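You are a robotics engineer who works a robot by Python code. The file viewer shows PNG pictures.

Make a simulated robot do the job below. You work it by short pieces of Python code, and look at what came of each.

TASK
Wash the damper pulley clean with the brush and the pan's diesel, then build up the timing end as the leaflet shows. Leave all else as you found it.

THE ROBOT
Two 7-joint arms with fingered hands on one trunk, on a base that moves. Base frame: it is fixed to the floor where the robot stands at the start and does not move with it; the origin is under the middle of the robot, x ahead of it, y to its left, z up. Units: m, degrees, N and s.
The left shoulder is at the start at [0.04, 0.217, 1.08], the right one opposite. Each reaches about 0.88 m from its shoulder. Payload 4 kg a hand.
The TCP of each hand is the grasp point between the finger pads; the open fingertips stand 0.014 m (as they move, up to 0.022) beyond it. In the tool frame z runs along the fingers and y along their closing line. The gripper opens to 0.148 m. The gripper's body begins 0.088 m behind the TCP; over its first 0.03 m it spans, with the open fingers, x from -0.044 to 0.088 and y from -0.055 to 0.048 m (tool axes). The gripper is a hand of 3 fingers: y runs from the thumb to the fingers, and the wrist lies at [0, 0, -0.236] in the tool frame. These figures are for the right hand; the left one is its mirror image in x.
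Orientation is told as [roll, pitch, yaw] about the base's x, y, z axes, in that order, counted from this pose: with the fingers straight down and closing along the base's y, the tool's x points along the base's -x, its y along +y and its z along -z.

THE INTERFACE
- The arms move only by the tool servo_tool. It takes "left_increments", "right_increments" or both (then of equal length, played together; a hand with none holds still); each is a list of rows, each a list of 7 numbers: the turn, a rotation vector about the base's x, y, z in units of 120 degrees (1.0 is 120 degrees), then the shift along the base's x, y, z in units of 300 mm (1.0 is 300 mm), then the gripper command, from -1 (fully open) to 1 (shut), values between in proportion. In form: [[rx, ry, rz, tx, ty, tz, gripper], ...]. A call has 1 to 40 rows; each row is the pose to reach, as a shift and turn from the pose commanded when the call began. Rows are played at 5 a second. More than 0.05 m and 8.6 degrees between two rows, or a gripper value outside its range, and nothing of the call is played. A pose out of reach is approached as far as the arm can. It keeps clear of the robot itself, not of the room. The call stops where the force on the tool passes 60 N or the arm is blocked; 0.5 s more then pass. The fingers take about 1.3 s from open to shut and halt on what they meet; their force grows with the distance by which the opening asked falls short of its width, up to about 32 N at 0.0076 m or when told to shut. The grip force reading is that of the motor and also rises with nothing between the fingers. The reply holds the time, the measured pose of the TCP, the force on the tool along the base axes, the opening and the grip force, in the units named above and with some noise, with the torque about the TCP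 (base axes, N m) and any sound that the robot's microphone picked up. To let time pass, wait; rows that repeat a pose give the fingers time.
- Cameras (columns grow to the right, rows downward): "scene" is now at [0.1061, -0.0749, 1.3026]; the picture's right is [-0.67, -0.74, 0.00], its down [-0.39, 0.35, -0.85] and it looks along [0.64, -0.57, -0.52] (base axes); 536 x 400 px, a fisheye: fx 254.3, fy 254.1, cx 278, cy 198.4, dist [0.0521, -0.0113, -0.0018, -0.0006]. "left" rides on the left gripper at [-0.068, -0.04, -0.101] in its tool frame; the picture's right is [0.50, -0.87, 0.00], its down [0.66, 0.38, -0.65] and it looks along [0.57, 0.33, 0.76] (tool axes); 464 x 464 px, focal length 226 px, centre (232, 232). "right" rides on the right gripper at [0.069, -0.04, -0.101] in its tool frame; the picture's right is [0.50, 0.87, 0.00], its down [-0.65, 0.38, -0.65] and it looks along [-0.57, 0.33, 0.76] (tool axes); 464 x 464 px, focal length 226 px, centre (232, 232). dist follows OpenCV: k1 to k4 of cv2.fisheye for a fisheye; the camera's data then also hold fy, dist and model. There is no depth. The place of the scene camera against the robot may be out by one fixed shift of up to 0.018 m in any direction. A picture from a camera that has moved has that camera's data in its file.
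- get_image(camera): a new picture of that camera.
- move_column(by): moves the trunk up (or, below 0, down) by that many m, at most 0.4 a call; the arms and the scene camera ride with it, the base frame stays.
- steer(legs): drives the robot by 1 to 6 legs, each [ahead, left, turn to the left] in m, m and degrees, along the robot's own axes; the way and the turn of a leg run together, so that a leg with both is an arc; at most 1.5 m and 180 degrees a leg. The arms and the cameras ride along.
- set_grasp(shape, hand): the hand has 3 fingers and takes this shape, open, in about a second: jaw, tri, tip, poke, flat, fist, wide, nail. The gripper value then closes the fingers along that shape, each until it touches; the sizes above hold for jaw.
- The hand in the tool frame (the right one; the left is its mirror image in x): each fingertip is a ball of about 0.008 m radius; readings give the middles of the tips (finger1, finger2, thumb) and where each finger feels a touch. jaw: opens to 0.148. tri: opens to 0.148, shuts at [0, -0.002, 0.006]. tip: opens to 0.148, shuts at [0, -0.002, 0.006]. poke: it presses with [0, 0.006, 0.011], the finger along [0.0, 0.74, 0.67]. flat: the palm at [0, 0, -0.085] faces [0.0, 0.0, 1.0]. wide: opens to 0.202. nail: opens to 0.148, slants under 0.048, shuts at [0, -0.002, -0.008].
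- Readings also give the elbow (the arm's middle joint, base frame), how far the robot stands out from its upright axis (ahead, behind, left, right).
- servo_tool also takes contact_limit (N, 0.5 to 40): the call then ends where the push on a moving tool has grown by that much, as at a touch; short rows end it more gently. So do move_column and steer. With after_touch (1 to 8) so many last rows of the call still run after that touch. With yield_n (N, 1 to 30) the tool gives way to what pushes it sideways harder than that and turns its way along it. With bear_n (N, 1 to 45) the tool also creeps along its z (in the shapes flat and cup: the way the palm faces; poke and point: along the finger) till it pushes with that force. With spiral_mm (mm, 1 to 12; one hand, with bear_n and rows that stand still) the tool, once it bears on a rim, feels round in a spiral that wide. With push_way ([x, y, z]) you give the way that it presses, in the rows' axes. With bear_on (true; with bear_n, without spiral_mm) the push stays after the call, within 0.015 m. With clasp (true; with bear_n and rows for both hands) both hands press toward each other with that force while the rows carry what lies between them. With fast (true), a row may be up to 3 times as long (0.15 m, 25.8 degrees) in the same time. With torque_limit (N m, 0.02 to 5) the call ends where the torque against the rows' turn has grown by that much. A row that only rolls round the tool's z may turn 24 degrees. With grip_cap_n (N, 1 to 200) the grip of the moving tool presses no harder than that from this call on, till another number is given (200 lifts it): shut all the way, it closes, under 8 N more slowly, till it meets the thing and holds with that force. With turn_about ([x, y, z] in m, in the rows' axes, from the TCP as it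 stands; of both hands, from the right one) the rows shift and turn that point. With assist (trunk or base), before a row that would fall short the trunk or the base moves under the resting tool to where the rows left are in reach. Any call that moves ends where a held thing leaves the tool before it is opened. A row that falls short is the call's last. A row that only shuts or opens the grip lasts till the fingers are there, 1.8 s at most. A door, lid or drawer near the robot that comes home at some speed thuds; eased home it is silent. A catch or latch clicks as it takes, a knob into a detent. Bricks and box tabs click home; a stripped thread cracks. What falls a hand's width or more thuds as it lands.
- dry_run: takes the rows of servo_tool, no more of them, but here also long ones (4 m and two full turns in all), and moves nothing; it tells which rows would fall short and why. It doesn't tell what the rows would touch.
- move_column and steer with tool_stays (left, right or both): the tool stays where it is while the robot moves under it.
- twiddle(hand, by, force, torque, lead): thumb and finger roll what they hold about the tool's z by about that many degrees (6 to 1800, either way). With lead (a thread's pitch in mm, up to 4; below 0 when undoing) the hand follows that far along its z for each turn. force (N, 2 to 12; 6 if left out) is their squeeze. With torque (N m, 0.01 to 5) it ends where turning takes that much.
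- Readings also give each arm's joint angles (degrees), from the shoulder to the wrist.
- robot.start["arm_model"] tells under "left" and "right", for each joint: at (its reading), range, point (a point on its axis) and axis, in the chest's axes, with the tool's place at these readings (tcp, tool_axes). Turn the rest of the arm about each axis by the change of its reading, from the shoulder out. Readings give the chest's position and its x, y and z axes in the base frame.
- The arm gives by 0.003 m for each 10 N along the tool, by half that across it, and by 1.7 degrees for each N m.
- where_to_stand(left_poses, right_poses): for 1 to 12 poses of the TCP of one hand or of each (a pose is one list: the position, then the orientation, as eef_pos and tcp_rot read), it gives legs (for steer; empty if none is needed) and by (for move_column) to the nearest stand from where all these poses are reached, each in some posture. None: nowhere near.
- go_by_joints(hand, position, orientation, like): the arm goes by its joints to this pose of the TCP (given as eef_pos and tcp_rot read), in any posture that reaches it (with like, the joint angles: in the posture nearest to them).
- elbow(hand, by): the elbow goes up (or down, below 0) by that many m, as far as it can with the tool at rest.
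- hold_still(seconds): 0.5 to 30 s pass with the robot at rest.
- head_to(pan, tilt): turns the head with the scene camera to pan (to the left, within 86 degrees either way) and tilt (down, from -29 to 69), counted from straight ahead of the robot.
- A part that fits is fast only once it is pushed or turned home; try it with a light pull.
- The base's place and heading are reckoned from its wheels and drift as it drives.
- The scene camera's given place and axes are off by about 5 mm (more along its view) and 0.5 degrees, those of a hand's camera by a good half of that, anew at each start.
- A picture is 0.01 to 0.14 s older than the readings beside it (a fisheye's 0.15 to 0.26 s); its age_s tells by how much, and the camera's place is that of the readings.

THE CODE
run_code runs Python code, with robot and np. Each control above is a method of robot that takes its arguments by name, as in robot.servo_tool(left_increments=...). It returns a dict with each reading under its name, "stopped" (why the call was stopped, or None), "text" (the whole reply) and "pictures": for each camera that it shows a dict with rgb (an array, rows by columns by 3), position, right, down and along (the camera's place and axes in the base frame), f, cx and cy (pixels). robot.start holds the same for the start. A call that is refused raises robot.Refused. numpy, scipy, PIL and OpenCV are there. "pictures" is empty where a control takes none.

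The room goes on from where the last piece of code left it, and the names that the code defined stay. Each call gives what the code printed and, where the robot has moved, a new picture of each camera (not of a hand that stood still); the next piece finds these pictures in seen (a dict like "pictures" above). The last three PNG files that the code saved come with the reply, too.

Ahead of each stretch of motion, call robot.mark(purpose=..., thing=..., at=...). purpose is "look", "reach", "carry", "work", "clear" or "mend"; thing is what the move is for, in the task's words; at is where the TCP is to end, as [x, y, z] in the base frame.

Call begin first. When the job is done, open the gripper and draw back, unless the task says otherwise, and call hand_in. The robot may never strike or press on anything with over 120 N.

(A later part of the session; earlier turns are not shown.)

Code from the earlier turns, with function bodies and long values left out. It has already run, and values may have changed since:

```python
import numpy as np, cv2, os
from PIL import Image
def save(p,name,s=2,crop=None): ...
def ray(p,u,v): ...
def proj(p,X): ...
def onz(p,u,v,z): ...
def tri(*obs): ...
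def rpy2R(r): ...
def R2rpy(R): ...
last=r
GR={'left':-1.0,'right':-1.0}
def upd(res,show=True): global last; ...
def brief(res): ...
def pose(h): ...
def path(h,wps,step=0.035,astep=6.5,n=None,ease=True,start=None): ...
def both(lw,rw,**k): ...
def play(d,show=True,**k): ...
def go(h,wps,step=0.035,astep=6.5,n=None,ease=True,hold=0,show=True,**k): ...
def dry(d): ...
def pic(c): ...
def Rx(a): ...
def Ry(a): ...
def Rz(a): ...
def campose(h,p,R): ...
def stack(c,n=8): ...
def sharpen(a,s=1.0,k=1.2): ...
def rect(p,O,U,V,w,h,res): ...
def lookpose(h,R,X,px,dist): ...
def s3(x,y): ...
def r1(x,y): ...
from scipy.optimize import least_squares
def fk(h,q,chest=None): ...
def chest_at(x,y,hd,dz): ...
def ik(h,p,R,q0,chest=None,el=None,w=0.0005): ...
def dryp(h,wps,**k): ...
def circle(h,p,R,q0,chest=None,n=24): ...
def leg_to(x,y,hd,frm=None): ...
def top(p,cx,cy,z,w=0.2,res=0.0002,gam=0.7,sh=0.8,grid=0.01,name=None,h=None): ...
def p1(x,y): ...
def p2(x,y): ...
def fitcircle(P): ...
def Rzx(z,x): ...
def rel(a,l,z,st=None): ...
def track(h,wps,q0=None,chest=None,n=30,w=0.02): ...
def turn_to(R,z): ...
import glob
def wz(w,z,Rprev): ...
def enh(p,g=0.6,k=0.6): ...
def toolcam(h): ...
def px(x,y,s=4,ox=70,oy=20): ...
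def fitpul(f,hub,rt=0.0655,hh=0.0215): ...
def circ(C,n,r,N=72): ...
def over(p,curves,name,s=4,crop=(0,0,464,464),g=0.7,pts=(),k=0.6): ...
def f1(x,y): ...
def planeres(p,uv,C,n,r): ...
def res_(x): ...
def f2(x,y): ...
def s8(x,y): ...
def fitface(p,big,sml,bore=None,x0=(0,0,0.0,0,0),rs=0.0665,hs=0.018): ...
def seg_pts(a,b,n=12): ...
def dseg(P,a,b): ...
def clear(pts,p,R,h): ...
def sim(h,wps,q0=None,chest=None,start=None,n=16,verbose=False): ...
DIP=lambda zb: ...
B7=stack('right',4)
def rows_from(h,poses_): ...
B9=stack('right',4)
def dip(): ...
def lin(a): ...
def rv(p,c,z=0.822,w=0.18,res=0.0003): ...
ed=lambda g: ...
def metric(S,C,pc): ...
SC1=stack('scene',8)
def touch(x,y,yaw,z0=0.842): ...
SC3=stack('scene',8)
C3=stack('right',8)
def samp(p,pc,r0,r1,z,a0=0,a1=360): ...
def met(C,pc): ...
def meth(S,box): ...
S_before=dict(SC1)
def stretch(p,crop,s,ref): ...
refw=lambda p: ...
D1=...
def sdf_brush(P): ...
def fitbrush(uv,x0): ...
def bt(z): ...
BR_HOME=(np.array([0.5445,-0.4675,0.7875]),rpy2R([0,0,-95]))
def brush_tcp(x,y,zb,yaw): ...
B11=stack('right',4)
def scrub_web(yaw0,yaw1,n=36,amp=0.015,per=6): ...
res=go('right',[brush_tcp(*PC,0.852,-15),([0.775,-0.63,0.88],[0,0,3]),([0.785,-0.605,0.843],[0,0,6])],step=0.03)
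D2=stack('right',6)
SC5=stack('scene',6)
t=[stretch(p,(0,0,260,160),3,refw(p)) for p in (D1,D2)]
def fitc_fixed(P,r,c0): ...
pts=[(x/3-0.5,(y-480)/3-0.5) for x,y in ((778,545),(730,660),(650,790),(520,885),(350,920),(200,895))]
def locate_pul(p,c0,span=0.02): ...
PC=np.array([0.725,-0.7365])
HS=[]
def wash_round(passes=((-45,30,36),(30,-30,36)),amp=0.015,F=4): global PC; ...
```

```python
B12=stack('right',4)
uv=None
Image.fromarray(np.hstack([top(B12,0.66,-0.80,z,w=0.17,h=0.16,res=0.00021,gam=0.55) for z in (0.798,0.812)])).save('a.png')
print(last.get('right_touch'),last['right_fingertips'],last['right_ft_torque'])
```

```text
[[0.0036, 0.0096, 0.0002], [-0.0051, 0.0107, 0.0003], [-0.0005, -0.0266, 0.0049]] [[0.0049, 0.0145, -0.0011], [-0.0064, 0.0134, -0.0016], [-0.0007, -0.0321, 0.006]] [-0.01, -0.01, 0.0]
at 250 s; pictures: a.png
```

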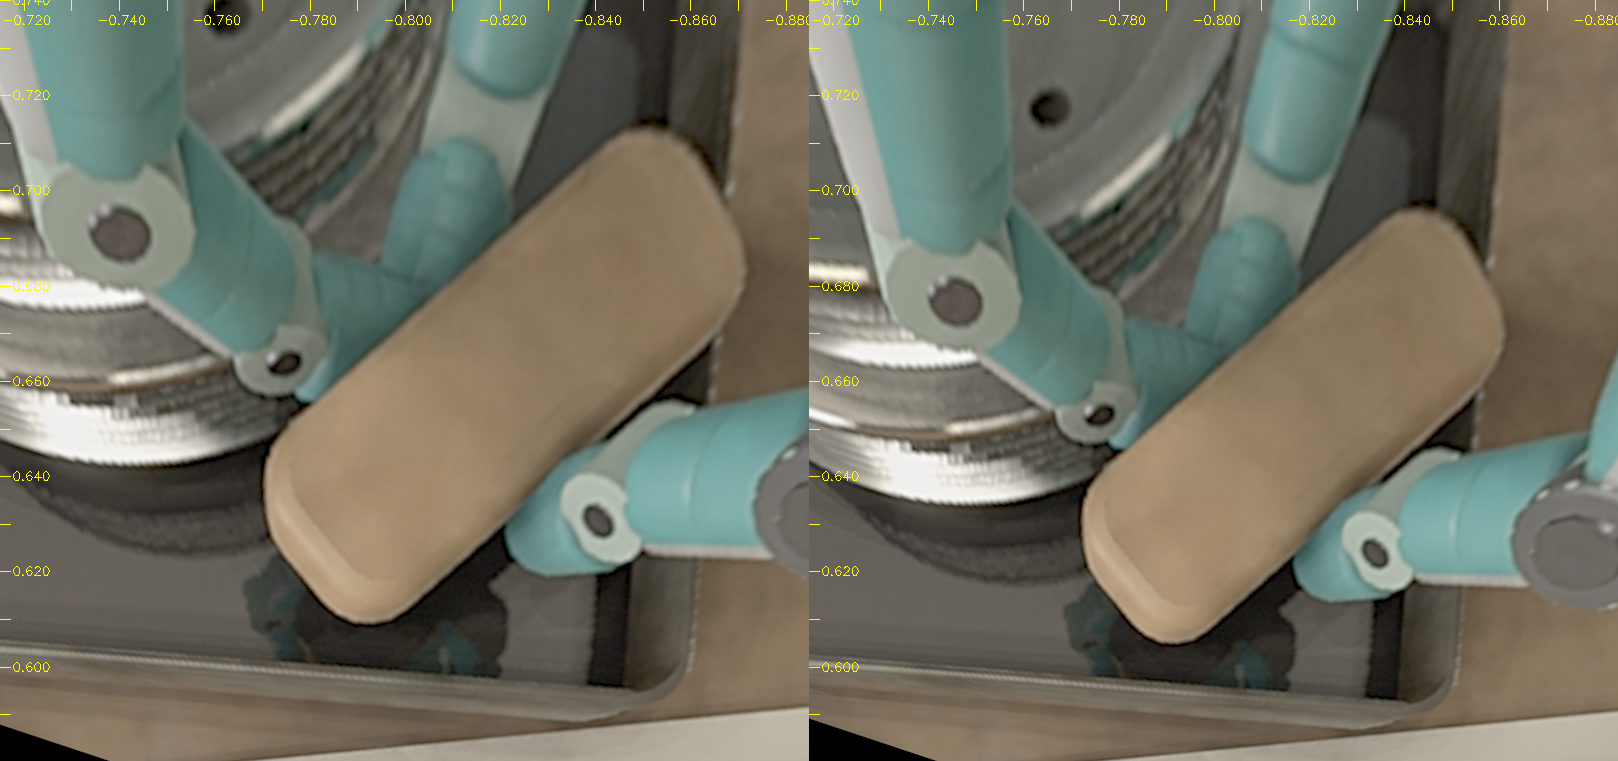

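```python
p,R=pose('right')
res=go('right',[(p+[0.004,0.032,0],None)],step=0.006,ease=False,contact_limit=14)
B13=stack('right',3); print(locate_pul(B13,np.array([0.727,-0.725])))
res=go('right',[brush_tcp(0.646,-0.814,0.785,-48)],step=0.012,ease=False,show=False)
res=go('right',[brush_tcp(0.646,-0.814,0.765,-48)],step=0.01,ease=False,contact_limit=3)
B13=stack('right',3); print(locate_pul(B13,np.array([0.727,-0.725])))
save(enh(stack('scene',4),0.6),'b.png',8,(280,205,430,310))
```

```text
t 251.7 stopped: stopped in row 6 (right hand): the force on the tool changed by as much as was asked; the commanded pose now lies on the row's line, as far along as the tool got
  left [0.1395, 0.006, 1.1824] [-0.1, -0.1, 24.8] F [0.6, -0.3, 0.2] T [0.02, 0.0, 0.02] w 0.1192 gf 0.1 q [155.3, 88.4, -120.7, 137.2, -120.2, 145.0, -93.7] el [-0.0962, 0.1055, 1.303]
  right [0.6503, -0.7858, 0.8144] [0.0, -0.3, -48.5] F [-5.0, -1.5, 2.8] T [0.01, -0.06, -0.01] w 0.0408 gf 24.0 q [66.2, 73.5, -103.4, 84.3, 102.3, -62.3, 12.8] el [0.4516, -0.896, 1.2183]
  | right_touch: [[0.0039, 0.0072, -0.0002], [-0.0038, 0.0097, -0.0013], [0.0, -0.029, 0.0051]]
  | right joints allow a turn about the tool's z of: [160.0, -180.0]
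  | robot x, y, heading: [0.0778, -0.4513, 24.4]
  | chest position: [0.0804, -0.4498, 1.2768]
  | stops so far: 1
  | stopped in row 6 (right hand): the force on the tool changed by as much as was asked; the commanded pose now lies on the row's line, as far along as the tool got
(array([ 0.731, -0.729]), 0.162)
t 254.0 stopped: None
  left [0.1404, 0.0051, 1.1815] [0.0, -0.1, 24.8] F [-1.2, -0.4, -0.5] T [0.02, 0.0, -0.02] w 0.1192 gf 0.0 q [155.4, 88.5, -120.6, 137.4, -120.3, 145.3, -93.7] el [-0.0959, 0.1068, 1.3023]
  right [0.6524, -0.8076, 0.7904] [0.0, 0.5, -47.9] F [0.9, -1.2, 2.4] T [-0.07, -0.01, 0.0] w 0.0408 gf 23.9 q [61.9, 72.2, -102.6, 77.5, 105.6, -58.1, 3.7] el [0.4517, -0.8961, 1.2075]
  | right_touch: [[0.0035, 0.0089, 0.0002], [-0.0024, 0.0089, -0.0004], [-0.0002, -0.029, 0.0058]]
  | right joints allow a turn about the tool's z of: [170.0, -170.0]
  | robot x, y, heading: [0.0777, -0.4514, 24.4]
  | chest position: [0.0817, -0.4508, 1.2767]
  | stops so far: 1
(array([ 0.731, -0.729]), 0.128)
at 254 s; pictures: scene, right, b.png
```

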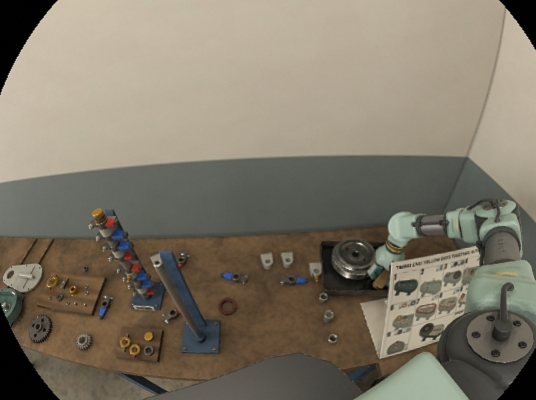

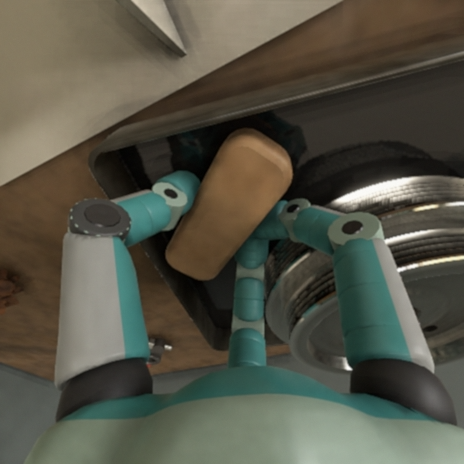

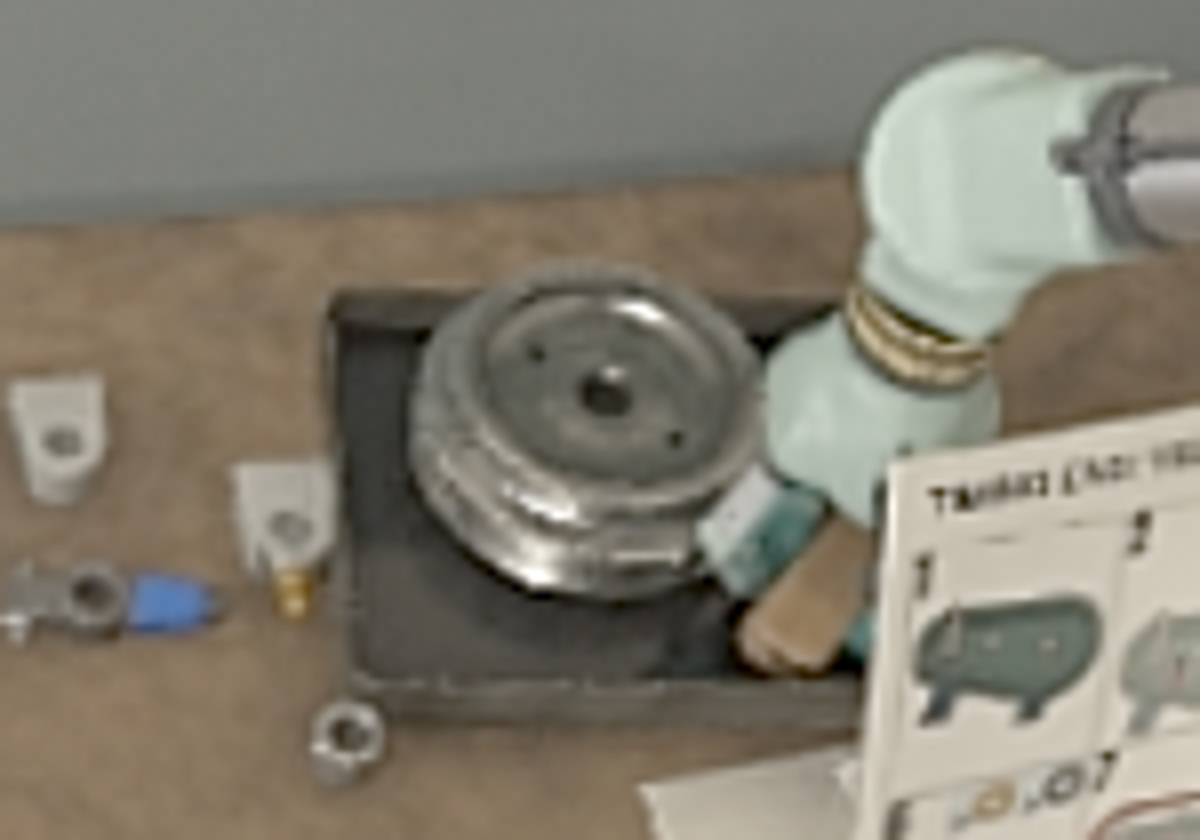

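```python
def face_val(S,c):
    u=proj(S,[c[0],c[1],0.825])+OFFH; x,y=int(round(u[0])),int(round(u[1])); a=S['rgb']
    box=a[y-7:y+8,x-10:x+11].mean(2); return round(float(np.percentile(box,50)/a[270:340,230:300].mean()),3)
OFFH=np.array([280+605/8,205+390/8])-0.5-proj(HS[-1],[0.731,-0.729,0.825]); print(OFFH)
print([face_val(S,c) for S,c in ((S_before,(0.724,-0.791)),(SC1,(0.7225,-0.7965)),(SC3,(0.732,-0.725)),(SC5,(0.728,-0.736)),(HS[0],(0.727,-0.7385)))])
def scrub_round(c):
    global PC
    PC=np.array(c)-[0.002,0.001]
    robot.mark(purpose="work", thing="damper pulley", at=list(map(float,brush_tcp(*PC,0.82,0)[0])))
    go('right',[brush_tcp(0.646,-0.814,0.85,-48),brush_tcp(*PC,0.853,-45),brush_tcp(*PC,0.836,-45)],step=0.035,show=False)
    r_=go('right',[brush_tcp(*PC,0.812,-45)],step=0.008,ease=False,contact_limit=2.5,show=False); print('touch',r_['right_eef_pos'])
    if r_['right_eef_pos'][2]<0.842 or r_['right_eef_pos'][2]>0.851: return False
    for a,b in ((-45,25),(25,-45)):
        r_=play({'right_increments':scrub_web(a,b,36)},bear_n=4,show=False); print(r_['right_eef_pos'],r_['right_ft_force'],r_['right_fingertips'],r_['stopped'])
        if r_['right_eef_pos'][2]<0.842: return False
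    go('right',[brush_tcp(*PC,0.853,-45),brush_tcp(0.648,-0.812,0.853,-48)],step=0.035,show=False)
    h=stack('right',2); S=stack('scene',4); HS.append(S); c,s=locate_pul(h,PC); print('pulley',c,s,'face',face_val(S,c))
    return c
c=scrub_round((0.731,-0.729))
save(enh(HS[-1],0.6),'b.png',8,(280,205,430,310))
```

```text
[-4.3617 -3.1051]
[0.402, 0.509, 0.527, 0.701, 0.732]
touch [0.7353, -0.7252, 0.847]
[0.7241, -0.7246, 0.8456] [0.3, -1.3, 2.2] [[0.0059, 0.0139, -0.0011], [-0.0058, 0.0129, -0.0013], [-0.0002, -0.0307, 0.0057]] None
[0.7345, -0.7229, 0.8445] [-0.1, -1.0, 4.6] [[0.0059, 0.0139, -0.0011], [-0.0058, 0.0129, -0.0013], [0.0, -0.032, 0.0058]] None
pulley [ 0.73  -0.738] 0.218 face 0.718
at 275 s; pictures: scene, right, b.png
```

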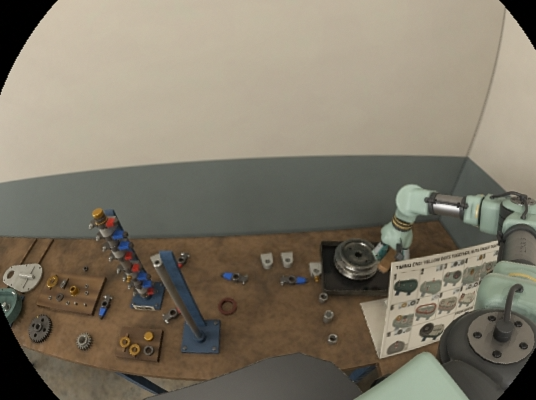

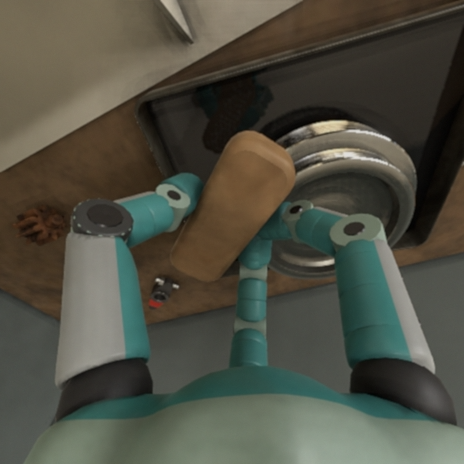

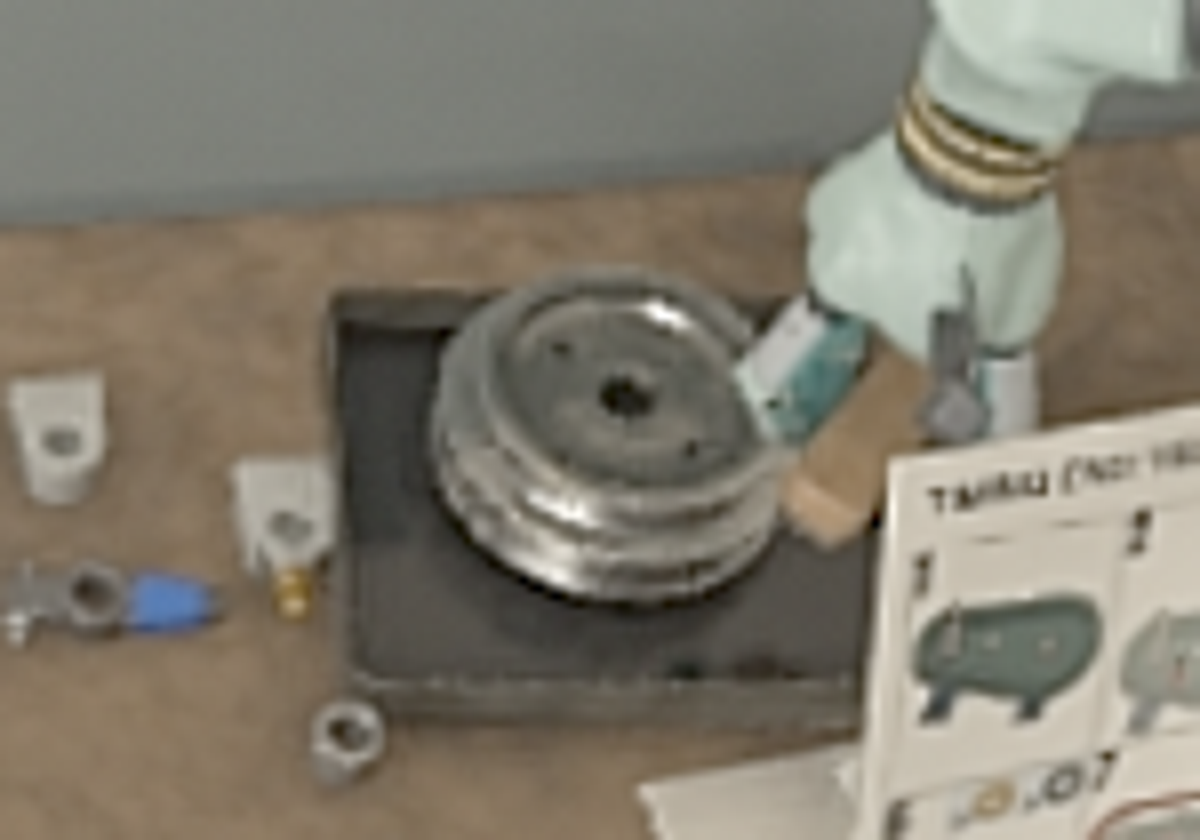

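```python
fs=[f for f in sorted(glob.glob('pics/*_scene.png')) if int(f[5:8])>=271]
tiles=[];lastpos=None;prev=None
for f in fs:
    a=np.array(Image.open(f).convert('RGB')).astype(float)
    if prev is not None and np.abs(cv2.GaussianBlur(a[150:300,300:450]-prev[150:300,300:450],(0,0),1.5)).mean()<1.6: continue
    prev=a; ref=a[270:340,230:260].mean()
    t=cv2.resize(np.clip((a[232:292,326:396]/ref*90/255)**0.75*255,0,255).astype(np.uint8),None,fx=4.4,fy=4.4,interpolation=cv2.INTER_CUBIC); cv2.putText(t,f[5:8],(5,20),0,0.6,(255,255,0),1); tiles.append(t)
print(len(tiles))
while len(tiles)%5: tiles.append(tiles[0]*0)
Image.fromarray(np.vstack([np.hstack(tiles[i:i+5]) for i in range(0,len(tiles),5)])).save('a.png')
```

```text
18
at 275 s; pictures: a.png
```

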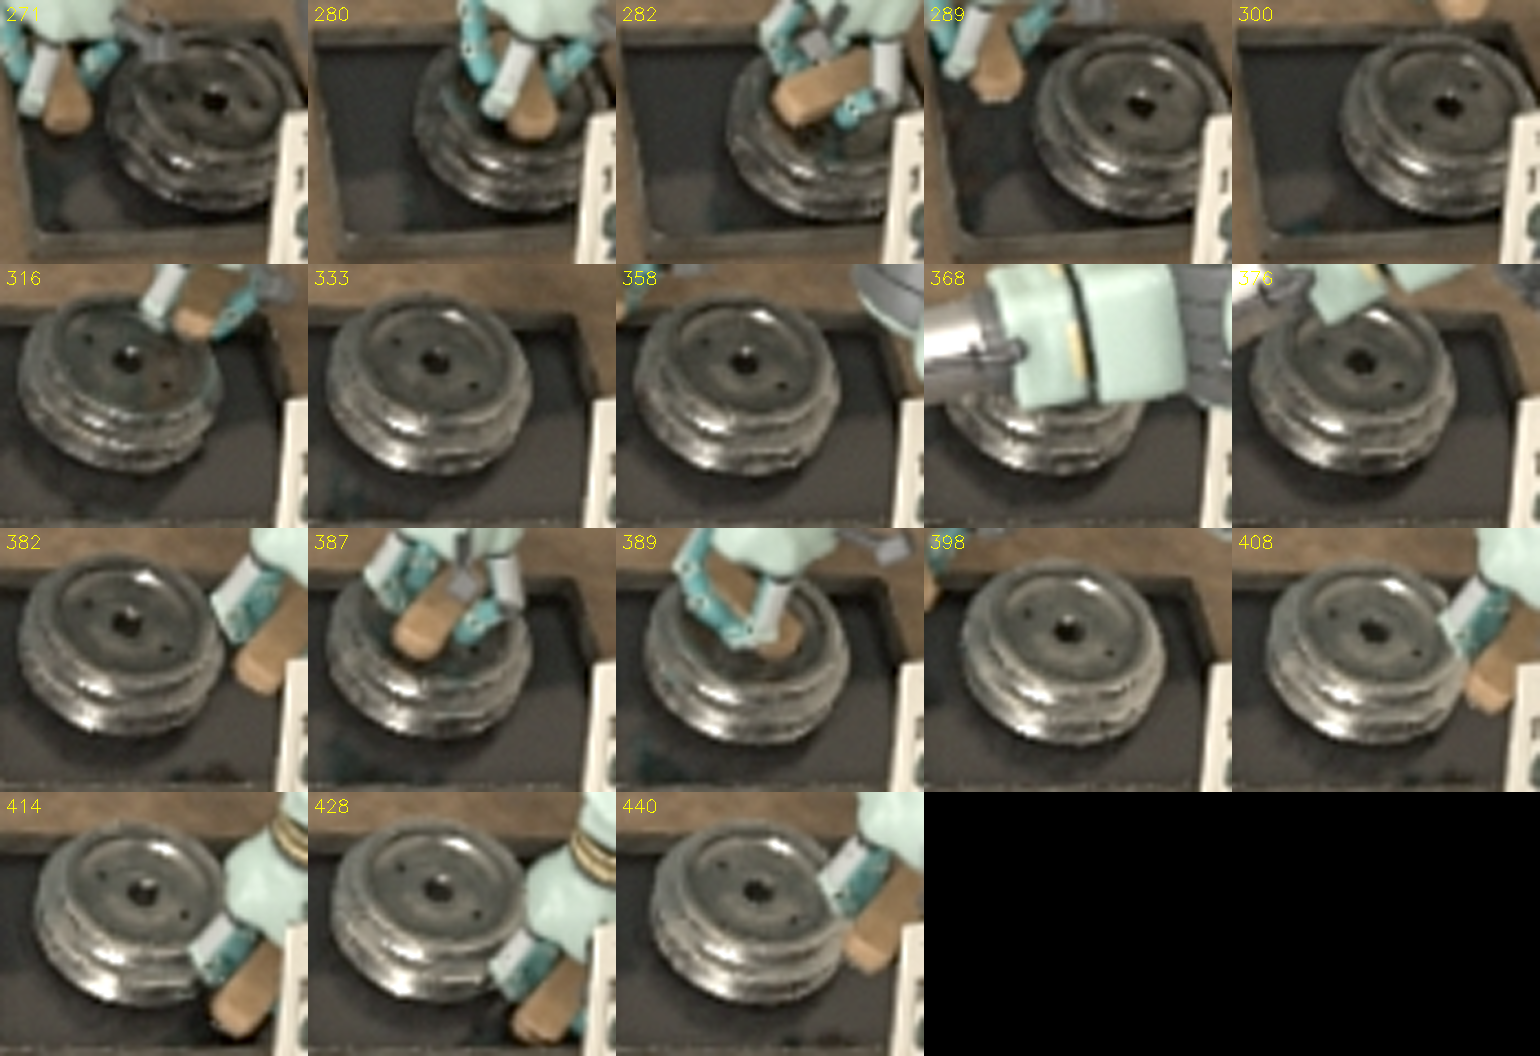

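```python
robot.mark(purpose="carry", thing="brush", at=list(map(float,brush_tcp(0.5375,-0.4635,0.76,-94.5)[0])))
W=[brush_tcp(0.645,-0.70,0.87,-62),brush_tcp(0.5375,-0.4635,0.84,-94.5),brush_tcp(0.5375,-0.4635,0.778,-94.5)]
sim('right',W)
res=go('right',W,step=0.035,show=False)
res=go('right',[brush_tcp(0.5375,-0.4635,0.755,-94.5)],step=0.008,ease=False,contact_limit=2.5)
robot.mark(purpose="clear", thing="brush", at=[0.56,-0.48,0.87])
p,R=pose('right')
res=go('right',[(None,None,0.4),(p+[0,0,0.002],None,0.0)],n=3,ease=False,show=False)
res=go('right',[(p+[0,0,0.07],None,0.0),([0.70,-0.60,0.93],[0,0,-20],0.3)],step=0.035)
Q1=stack('right',4)
top(Q1,0.72,-0.68,0.798,w=0.3,h=0.3,res=0.00025,gam=0.6,name='a.png');
```

```text
right end q [ 63.  41. -98. 104.  88. -85. 122.] el [ 0.531 -0.724  1.142] short 0.0 {'leaflet': 0.024, 'post': 0.122, 'pattern': 0.347}
t 281.5 stopped: stopped in row 3 (right hand): the force on the tool changed by as much as was asked; the commanded pose now lies on the row's line, as far along as the tool got
  left [0.1398, 0.0073, 1.1825] [-0.1, 0.0, 24.8] F [-0.8, 0.4, -0.3] T [0.02, -0.01, 0.0] w 0.1192 gf 0.1 q [155.5, 88.5, -120.6, 137.4, -120.3, 145.4, -93.8] el [-0.0959, 0.1068, 1.3023]
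  right [0.5472, -0.4634, 0.7859] [-0.1, -0.3, -94.7] F [-0.3, -0.5, 0.9] T [0.02, 0.05, -0.01] w 0.0399 gf 24.2 q [61.4, 40.3, -97.9, 101.6, 85.7, -82.9, 120.7] el [0.5285, -0.7215, 1.1335]
  | right_touch: [[0.0025, 0.0109, 0.0005], [-0.0034, 0.0109, 0.0001], [-0.0004, -0.0273, 0.0053]]
  | right joints allow a turn about the tool's z of: [50.0, -290.0]
  | robot x, y, heading: [0.0777, -0.4515, 24.4]
  | chest position: [0.0832, -0.4492, 1.2766]
  | stops so far: 1
  | stopped in row 3 (right hand): the force on the tool changed by as much as was asked; the commanded pose now lies on the row's line, as far along as the tool got
t 287.8 stopped: None
  left [0.1389, 0.0054, 1.1805] [0.0, -0.1, 24.8] F [-0.2, -0.7, -0.1] T [0.04, -0.01, -0.01] w 0.1192 gf 0.0 q [155.5, 88.6, -120.6, 137.5, -120.3, 145.5, -93.8] el [-0.0959, 0.1068, 1.3023]
  right [0.6993, -0.6002, 0.9296] [-0.2, 0.1, -19.7] F [0.4, 0.4, 0.4] T [-0.01, -0.01, -0.04] w 0.053 gf 0.0 q [73.5, 57.4, -85.4, 88.7, 110.7, -96.7, 14.9] el [0.5201, -0.8096, 1.2159]
  | right joints allow a turn about the tool's z of: [160.0, -190.0]
  | robot x, y, heading: [0.0777, -0.4514, 24.4]
  | chest position: [0.0828, -0.4498, 1.2766]
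  | stops so far: 1
at 288 s; pictures: scene, right, a.png
```

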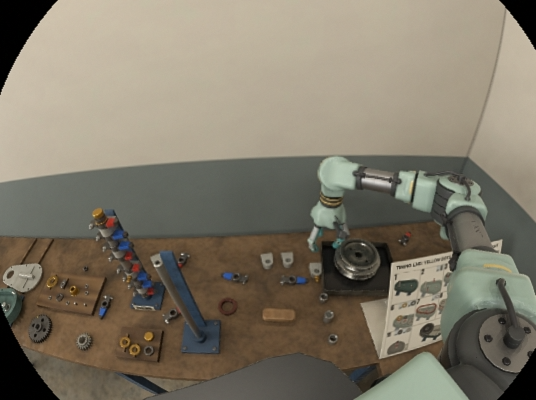

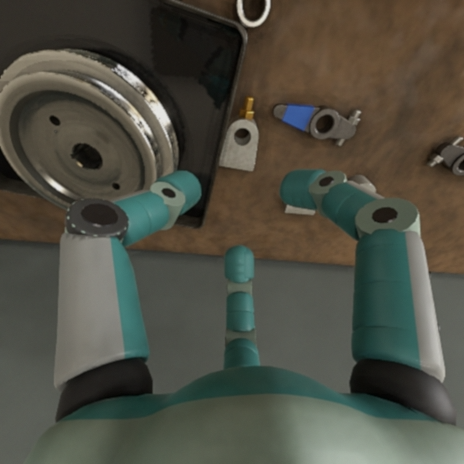

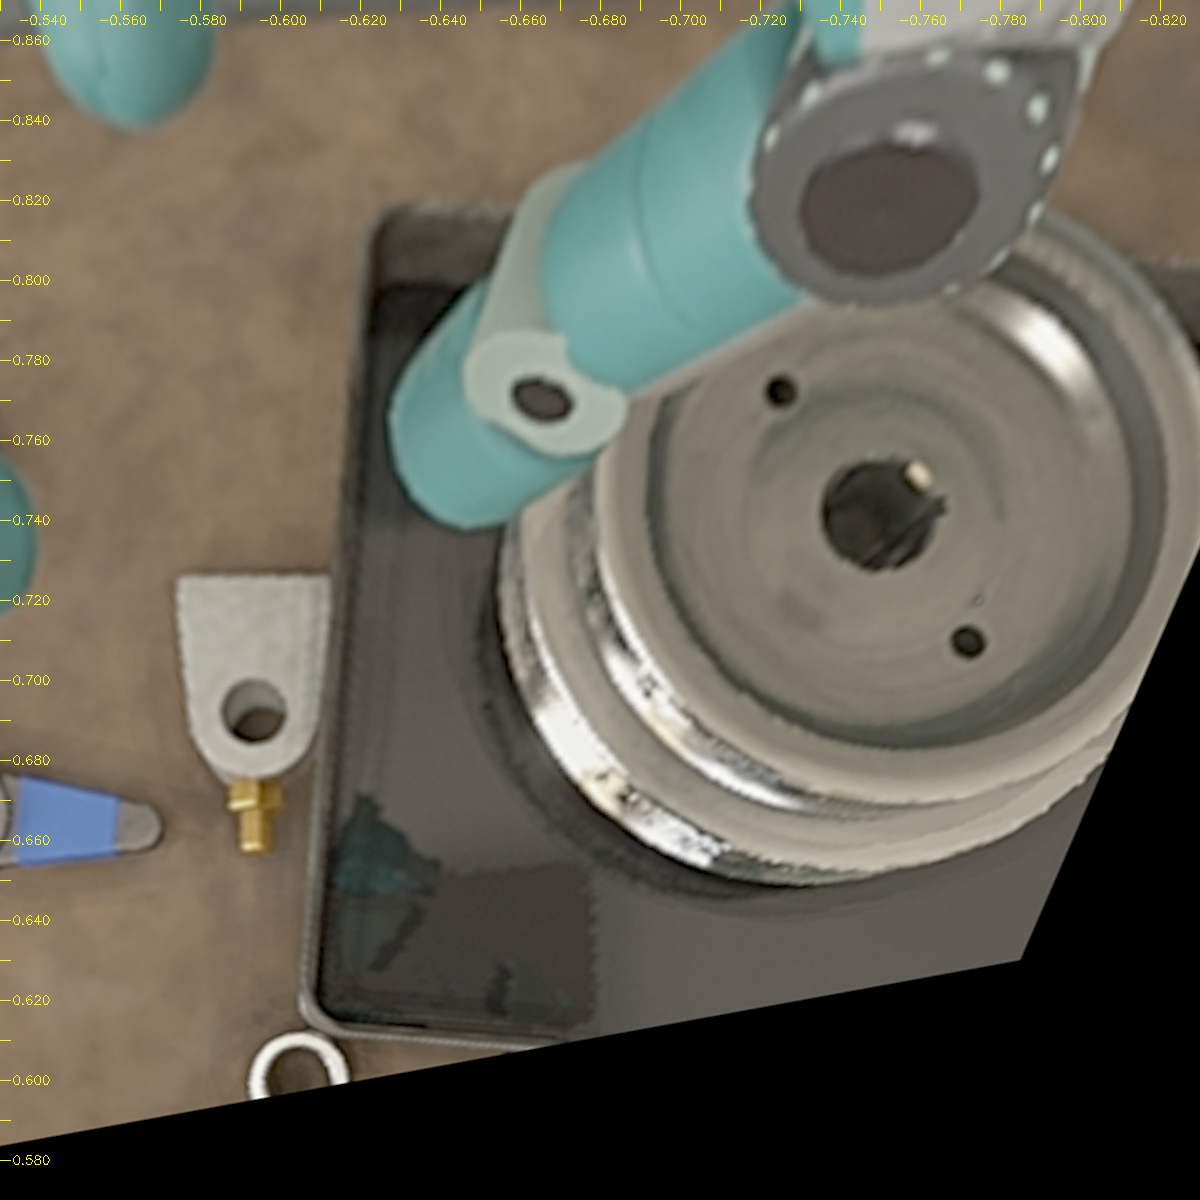

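```python
robot.mark(purpose="mend", thing="pan", at=[0.768,-0.629,0.79])
W=[([0.758,-0.59,0.84],[0,0,-60],1.0),([0.758,-0.59,0.815],None)]
sim('right',W+[([0.758,-0.59,0.79],None),([0.77,-0.63,0.79],None)])
res=go('right',W,step=0.03,show=False,grip_cap_n=10)
res=go('right',[([0.758,-0.591,0.791],None)],step=0.012,ease=False,contact_limit=4)
if not res['stopped']:
    res=go('right',[([0.760,-0.601,0.791],None),([0.773,-0.631,0.791],None)],step=0.005,ease=False,contact_limit=25)
save(enh(stack('scene',3),0.6),'b.png',8,(280,205,430,310))
```

```text
right end q [ 62.  41. -84.  44. 106. -78.  19.] el [ 0.532 -0.719  1.141] short 0.0 {'leaflet': 0.046, 'post': 0.329, 'pattern': 0.496}
t 291.9 stopped: None
  left [0.139, 0.0056, 1.1804] [0.0, -0.1, 24.8] F [0.1, 0.3, 0.3] T [0.02, 0.0, 0.01] w 0.1192 gf 0.1 q [155.6, 88.6, -120.5, 137.5, -120.3, 145.6, -93.8] el [-0.0961, 0.1052, 1.306]
  right [0.7579, -0.5911, 0.7925] [0.0, -0.1, -60.3] F [-0.1, 0.1, 0.0] T [0.01, 0.02, 0.03] w 0.0 gf 9.8 q [62.2, 40.7, -84.5, 52.7, 103.0, -79.1, 30.0] el [0.532, -0.7217, 1.1444]
  | right joints allow a turn about the tool's z of: [150.0, -200.0]
  | robot x, y, heading: [0.0777, -0.4514, 24.4]
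  | chest position: [0.0831, -0.4494, 1.2766]
  | stops so far: 1
t 294.1 stopped: None
  left [0.1376, 0.007, 1.1825] [-0.1, 0.0, 24.8] F [-0.1, 0.7, 0.6] T [0.0, -0.02, 0.0] w 0.1192 gf 0.0 q [155.5, 88.4, -120.5, 137.6, -120.0, 145.2, -93.4] el [-0.0999, 0.1056, 1.3077]
  right [0.772, -0.6166, 0.7938] [0.6, 0.4, -60.4] F [-3.0, 16.5, 6.2] T [-0.11, -0.05, -0.15] w 0.0 gf 9.7 q [61.6, 40.9, -81.9, 45.8, 104.9, -78.8, 21.8] el [0.5325, -0.7228, 1.1404]
  | right_touch: [-, [-0.0235, 0.0085, -0.0023], [-0.0036, -0.0077, 0.0019]]
  | right joints allow a turn about the tool's z of: [150.0, -190.0]
  | robot x, y, heading: [0.0777, -0.4514, 24.4]
  | chest position: [0.0814, -0.4483, 1.2768]
  | stops so far: 1
at 294 s; pictures: scene, right, b.png
```

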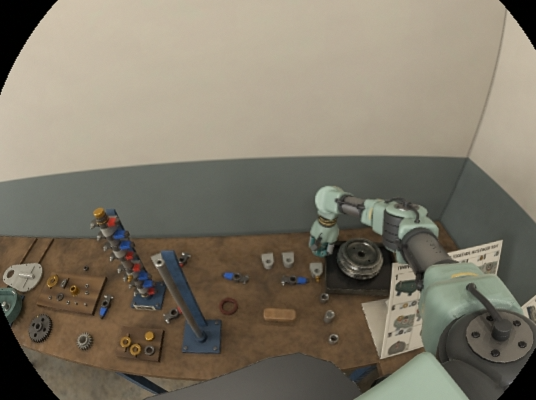

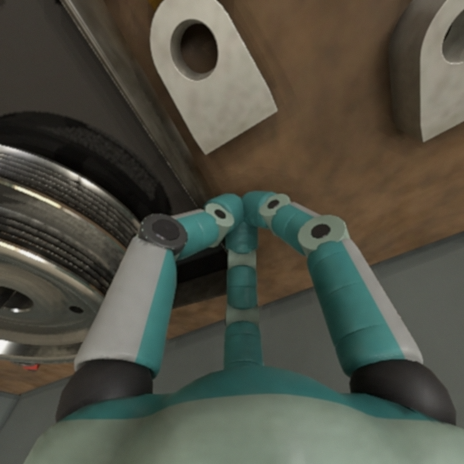

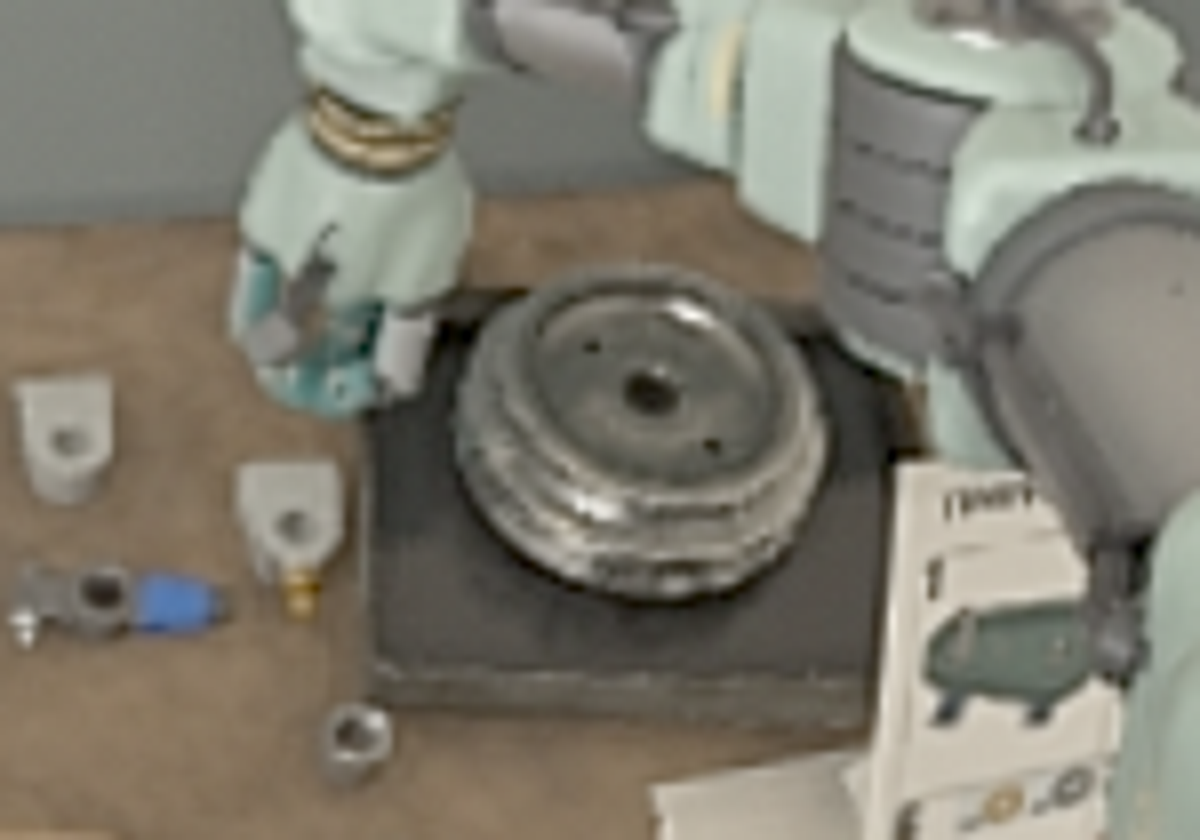

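```python
robot.mark(purpose="reach", thing="damper pulley", at=[0.73,-0.748,0.803])
# the commanded pose lies about 14 mm beyond the measured one: start from it
cmd=(np.array([0.773,-0.631,0.791]),rpy2R([0,0,-60]))
W=[([0.768,-0.603,0.795],None),([0.765,-0.61,0.88],None),([0.735,-0.74,0.93],[0,0,-90])]
res=play({'right_increments':path('right',W,step=0.025,start=cmd)})
upd(robot.set_grasp(shape='wide',hand='right'),False); GR['right']=-1
Q2=stack('right',4)
c,s=locate_pul(Q2,np.array([0.73,-0.748])); print(c,s)
top(Q2,0.72,-0.75,0.798,w=0.3,h=0.27,res=0.00025,gam=0.6,name='a.png');
```

```text
t 297.1 stopped: None
  left [0.1397, 0.0053, 1.1823] [0.1, -0.2, 24.9] F [0.1, 0.8, 0.5] T [0.01, 0.02, 0.0] w 0.1192 gf 0.0 q [155.5, 88.5, -120.5, 137.3, -120.3, 145.5, -93.9] el [-0.0969, 0.1055, 1.3037]
  right [0.7334, -0.7391, 0.9262] [0.2, -0.1, -90.1] F [0.5, 0.3, -0.8] T [0.02, -0.01, 0.0] w 0.0 gf 10.0 q [72.8, 67.0, -85.8, 75.6, 113.4, -91.7, 60.5] el [0.4883, -0.8619, 1.2295]
  | right joints allow a turn about the tool's z of: [110.0, -230.0]
  | robot x, y, heading: [0.0777, -0.4514, 24.4]
  | chest position: [0.0816, -0.4503, 1.2761]
  | stops so far: 1
[ 0.736 -0.751] 0.377
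at 298 s; pictures: scene, right, a.png
```

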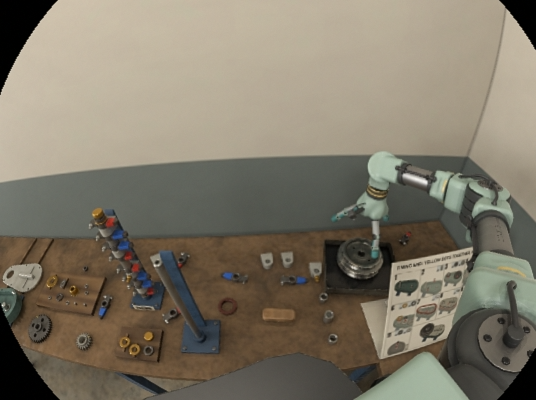

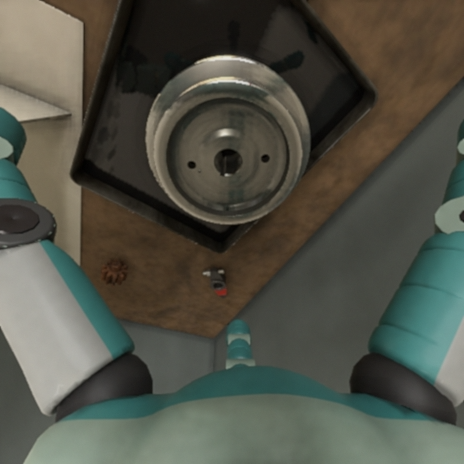

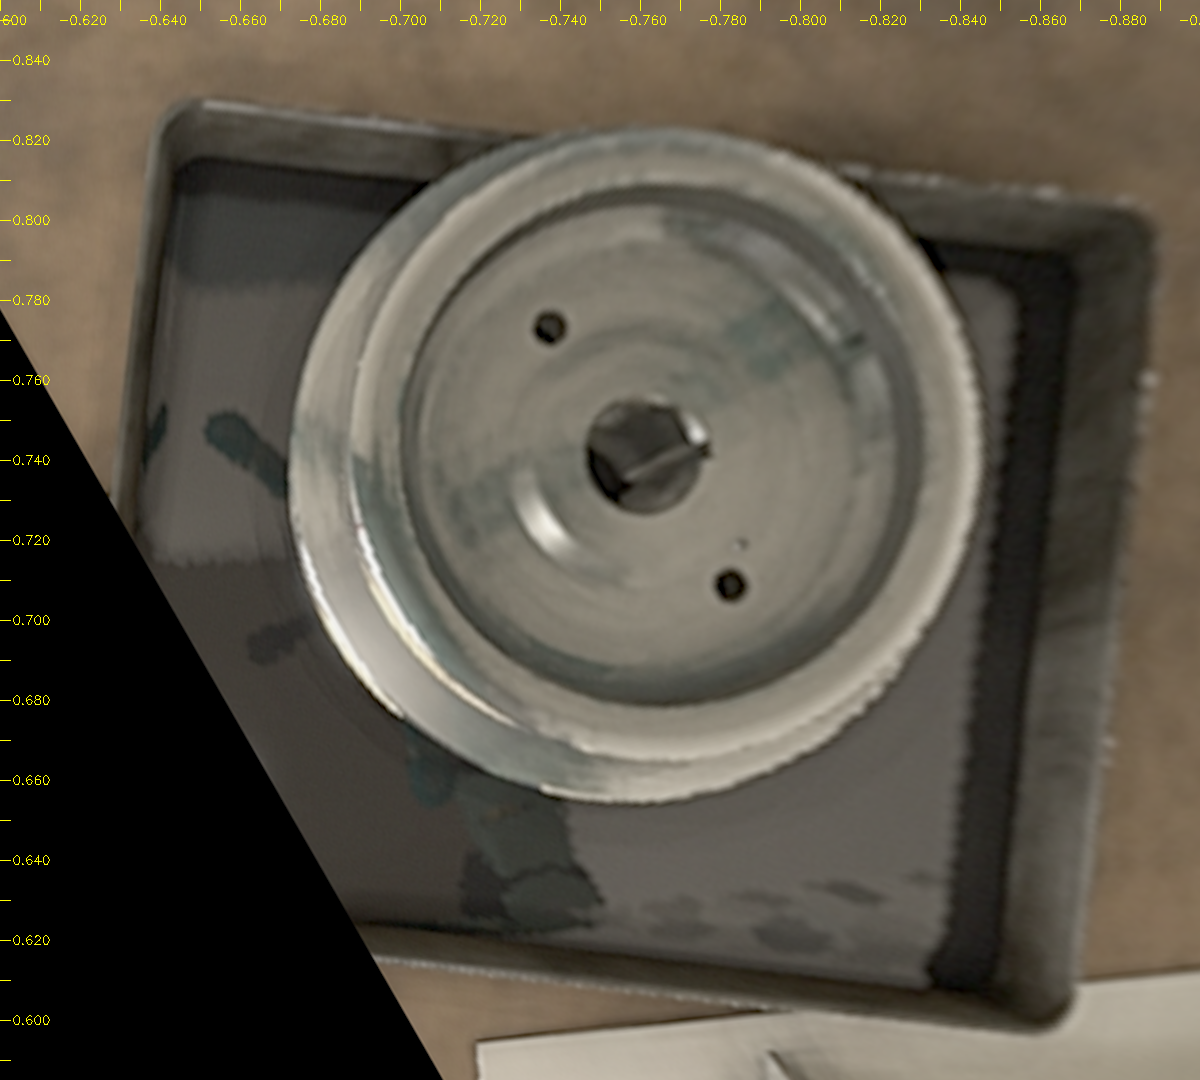

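```python
import inspect
print(pose('right'), pose('left'), GR)
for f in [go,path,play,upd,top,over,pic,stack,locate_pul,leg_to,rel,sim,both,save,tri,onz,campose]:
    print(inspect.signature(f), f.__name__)
ps=stack('scene',3); pr=stack('right',3)
save(ps['rgb'],'s.png',2); save(pr['rgb'],'r.png',2)
print(last['text'] if 'text' in last else last.keys())
```

```text
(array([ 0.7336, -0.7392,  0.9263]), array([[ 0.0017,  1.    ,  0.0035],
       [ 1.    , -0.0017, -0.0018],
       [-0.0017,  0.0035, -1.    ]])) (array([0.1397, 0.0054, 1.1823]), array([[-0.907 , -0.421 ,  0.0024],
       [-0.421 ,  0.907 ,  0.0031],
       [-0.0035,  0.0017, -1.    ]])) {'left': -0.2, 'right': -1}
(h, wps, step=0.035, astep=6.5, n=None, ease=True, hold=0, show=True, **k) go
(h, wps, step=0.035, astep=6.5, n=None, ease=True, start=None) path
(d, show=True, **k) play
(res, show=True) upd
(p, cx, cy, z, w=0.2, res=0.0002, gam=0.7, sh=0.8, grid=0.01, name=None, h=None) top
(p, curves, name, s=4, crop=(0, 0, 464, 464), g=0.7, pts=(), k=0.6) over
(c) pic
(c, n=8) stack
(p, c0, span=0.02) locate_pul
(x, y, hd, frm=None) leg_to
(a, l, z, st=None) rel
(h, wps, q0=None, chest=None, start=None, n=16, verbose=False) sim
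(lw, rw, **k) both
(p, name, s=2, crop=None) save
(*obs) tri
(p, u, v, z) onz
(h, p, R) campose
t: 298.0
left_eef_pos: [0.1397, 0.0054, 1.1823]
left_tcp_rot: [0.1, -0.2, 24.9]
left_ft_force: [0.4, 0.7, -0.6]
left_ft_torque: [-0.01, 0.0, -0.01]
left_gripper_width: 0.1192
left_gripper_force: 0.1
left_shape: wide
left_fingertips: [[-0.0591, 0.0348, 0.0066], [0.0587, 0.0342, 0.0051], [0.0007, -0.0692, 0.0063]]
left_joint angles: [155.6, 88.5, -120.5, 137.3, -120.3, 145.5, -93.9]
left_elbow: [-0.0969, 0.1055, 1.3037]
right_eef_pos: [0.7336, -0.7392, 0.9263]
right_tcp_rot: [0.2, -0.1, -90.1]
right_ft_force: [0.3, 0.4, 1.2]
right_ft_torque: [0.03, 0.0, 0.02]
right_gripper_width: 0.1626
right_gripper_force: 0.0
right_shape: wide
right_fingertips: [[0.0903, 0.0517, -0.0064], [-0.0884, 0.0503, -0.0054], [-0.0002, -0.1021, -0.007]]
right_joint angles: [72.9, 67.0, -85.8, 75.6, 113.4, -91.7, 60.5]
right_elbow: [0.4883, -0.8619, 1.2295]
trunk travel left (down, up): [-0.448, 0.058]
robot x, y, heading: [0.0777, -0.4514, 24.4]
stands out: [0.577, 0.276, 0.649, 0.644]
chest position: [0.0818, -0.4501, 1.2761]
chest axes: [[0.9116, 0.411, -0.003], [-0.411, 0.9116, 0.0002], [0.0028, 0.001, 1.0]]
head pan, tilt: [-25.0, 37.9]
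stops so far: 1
at 298 s; pictures: s.png, r.png
```

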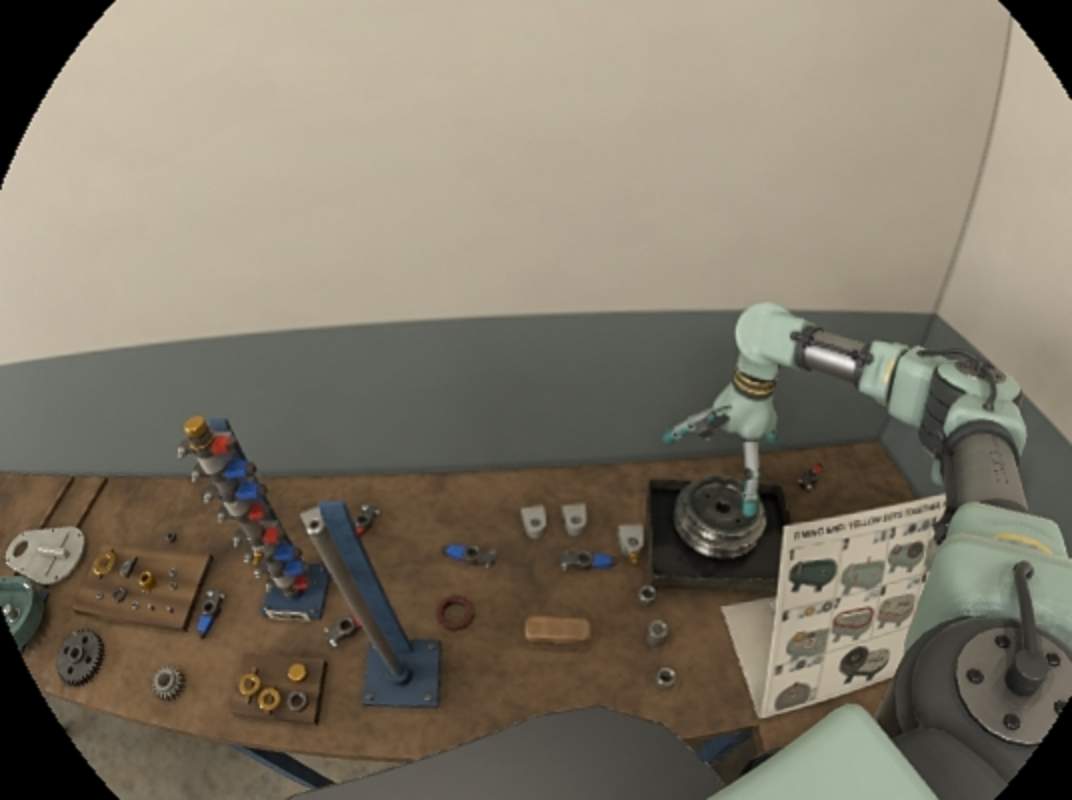

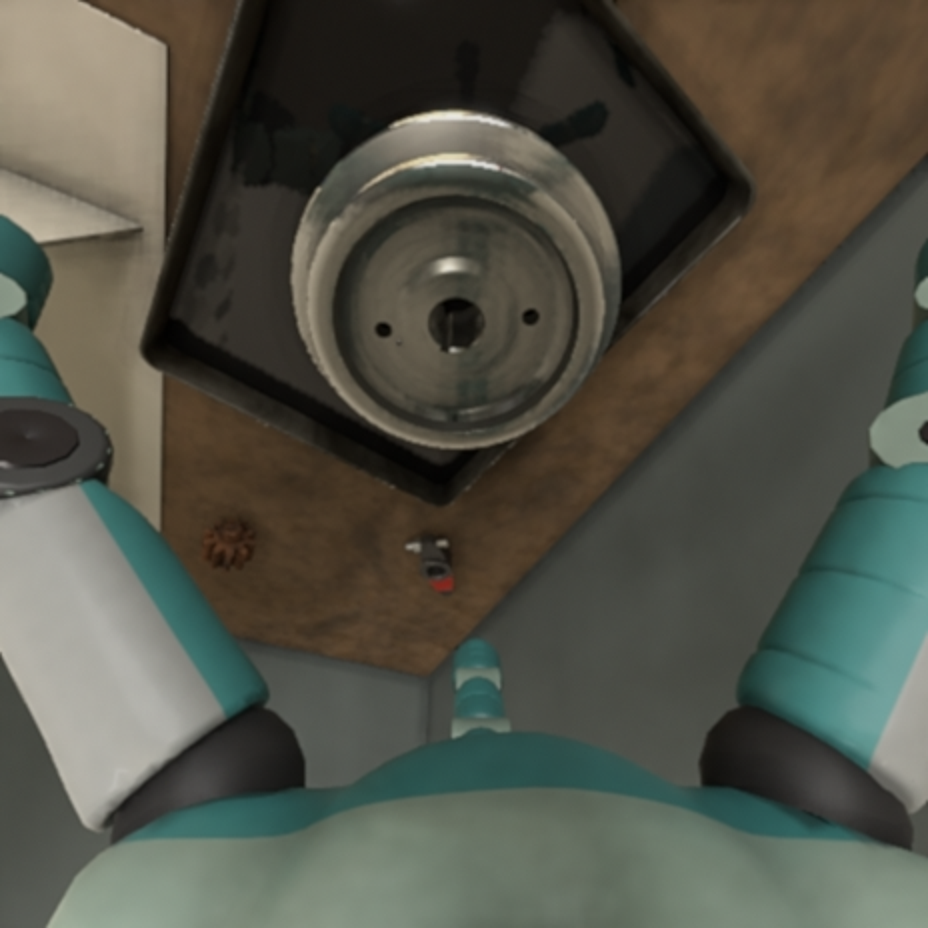

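```python
robot.mark(purpose="reach",thing="damper pulley",at=[0.734,-0.749,0.803])
go('right',[([0.734,-0.749,0.835],(0,0,-90),-0.78)],show=False)
r=go('right',[([0.734,-0.749,0.803],(0,0,-90),-0.78)],step=0.008,contact_limit=8,grip_cap_n=200)
pr=pic('right'); save(pr['rgb'],'r.png',2)
```

```text
t 301.8 stopped: None
  left [0.1397, 0.0055, 1.1822] [0.1, -0.2, 24.9] F [-0.3, -0.2, -0.6] T [-0.01, 0.0, -0.02] w 0.1192 gf 0.1 q [155.4, 88.7, -120.7, 137.6, -120.4, 145.2, -93.6] el [-0.0957, 0.1067, 1.3026]
  right [0.7359, -0.748, 0.8032] [0.1, -0.1, -90.2] F [0.4, 0.0, -0.2] T [-0.01, -0.01, 0.02] w 0.1793 gf 0.1 q [59.3, 58.4, -86.3, 59.1, 108.2, -73.4, 45.6] el [0.4989, -0.8253, 1.1712]
  | right joints allow a turn about the tool's z of: [130.0, -220.0]
  | robot x, y, heading: [0.0777, -0.4514, 24.4]
  | chest position: [0.0816, -0.4495, 1.279]
  | stops so far: 1
at 302 s; pictures: scene, right, r.png
```

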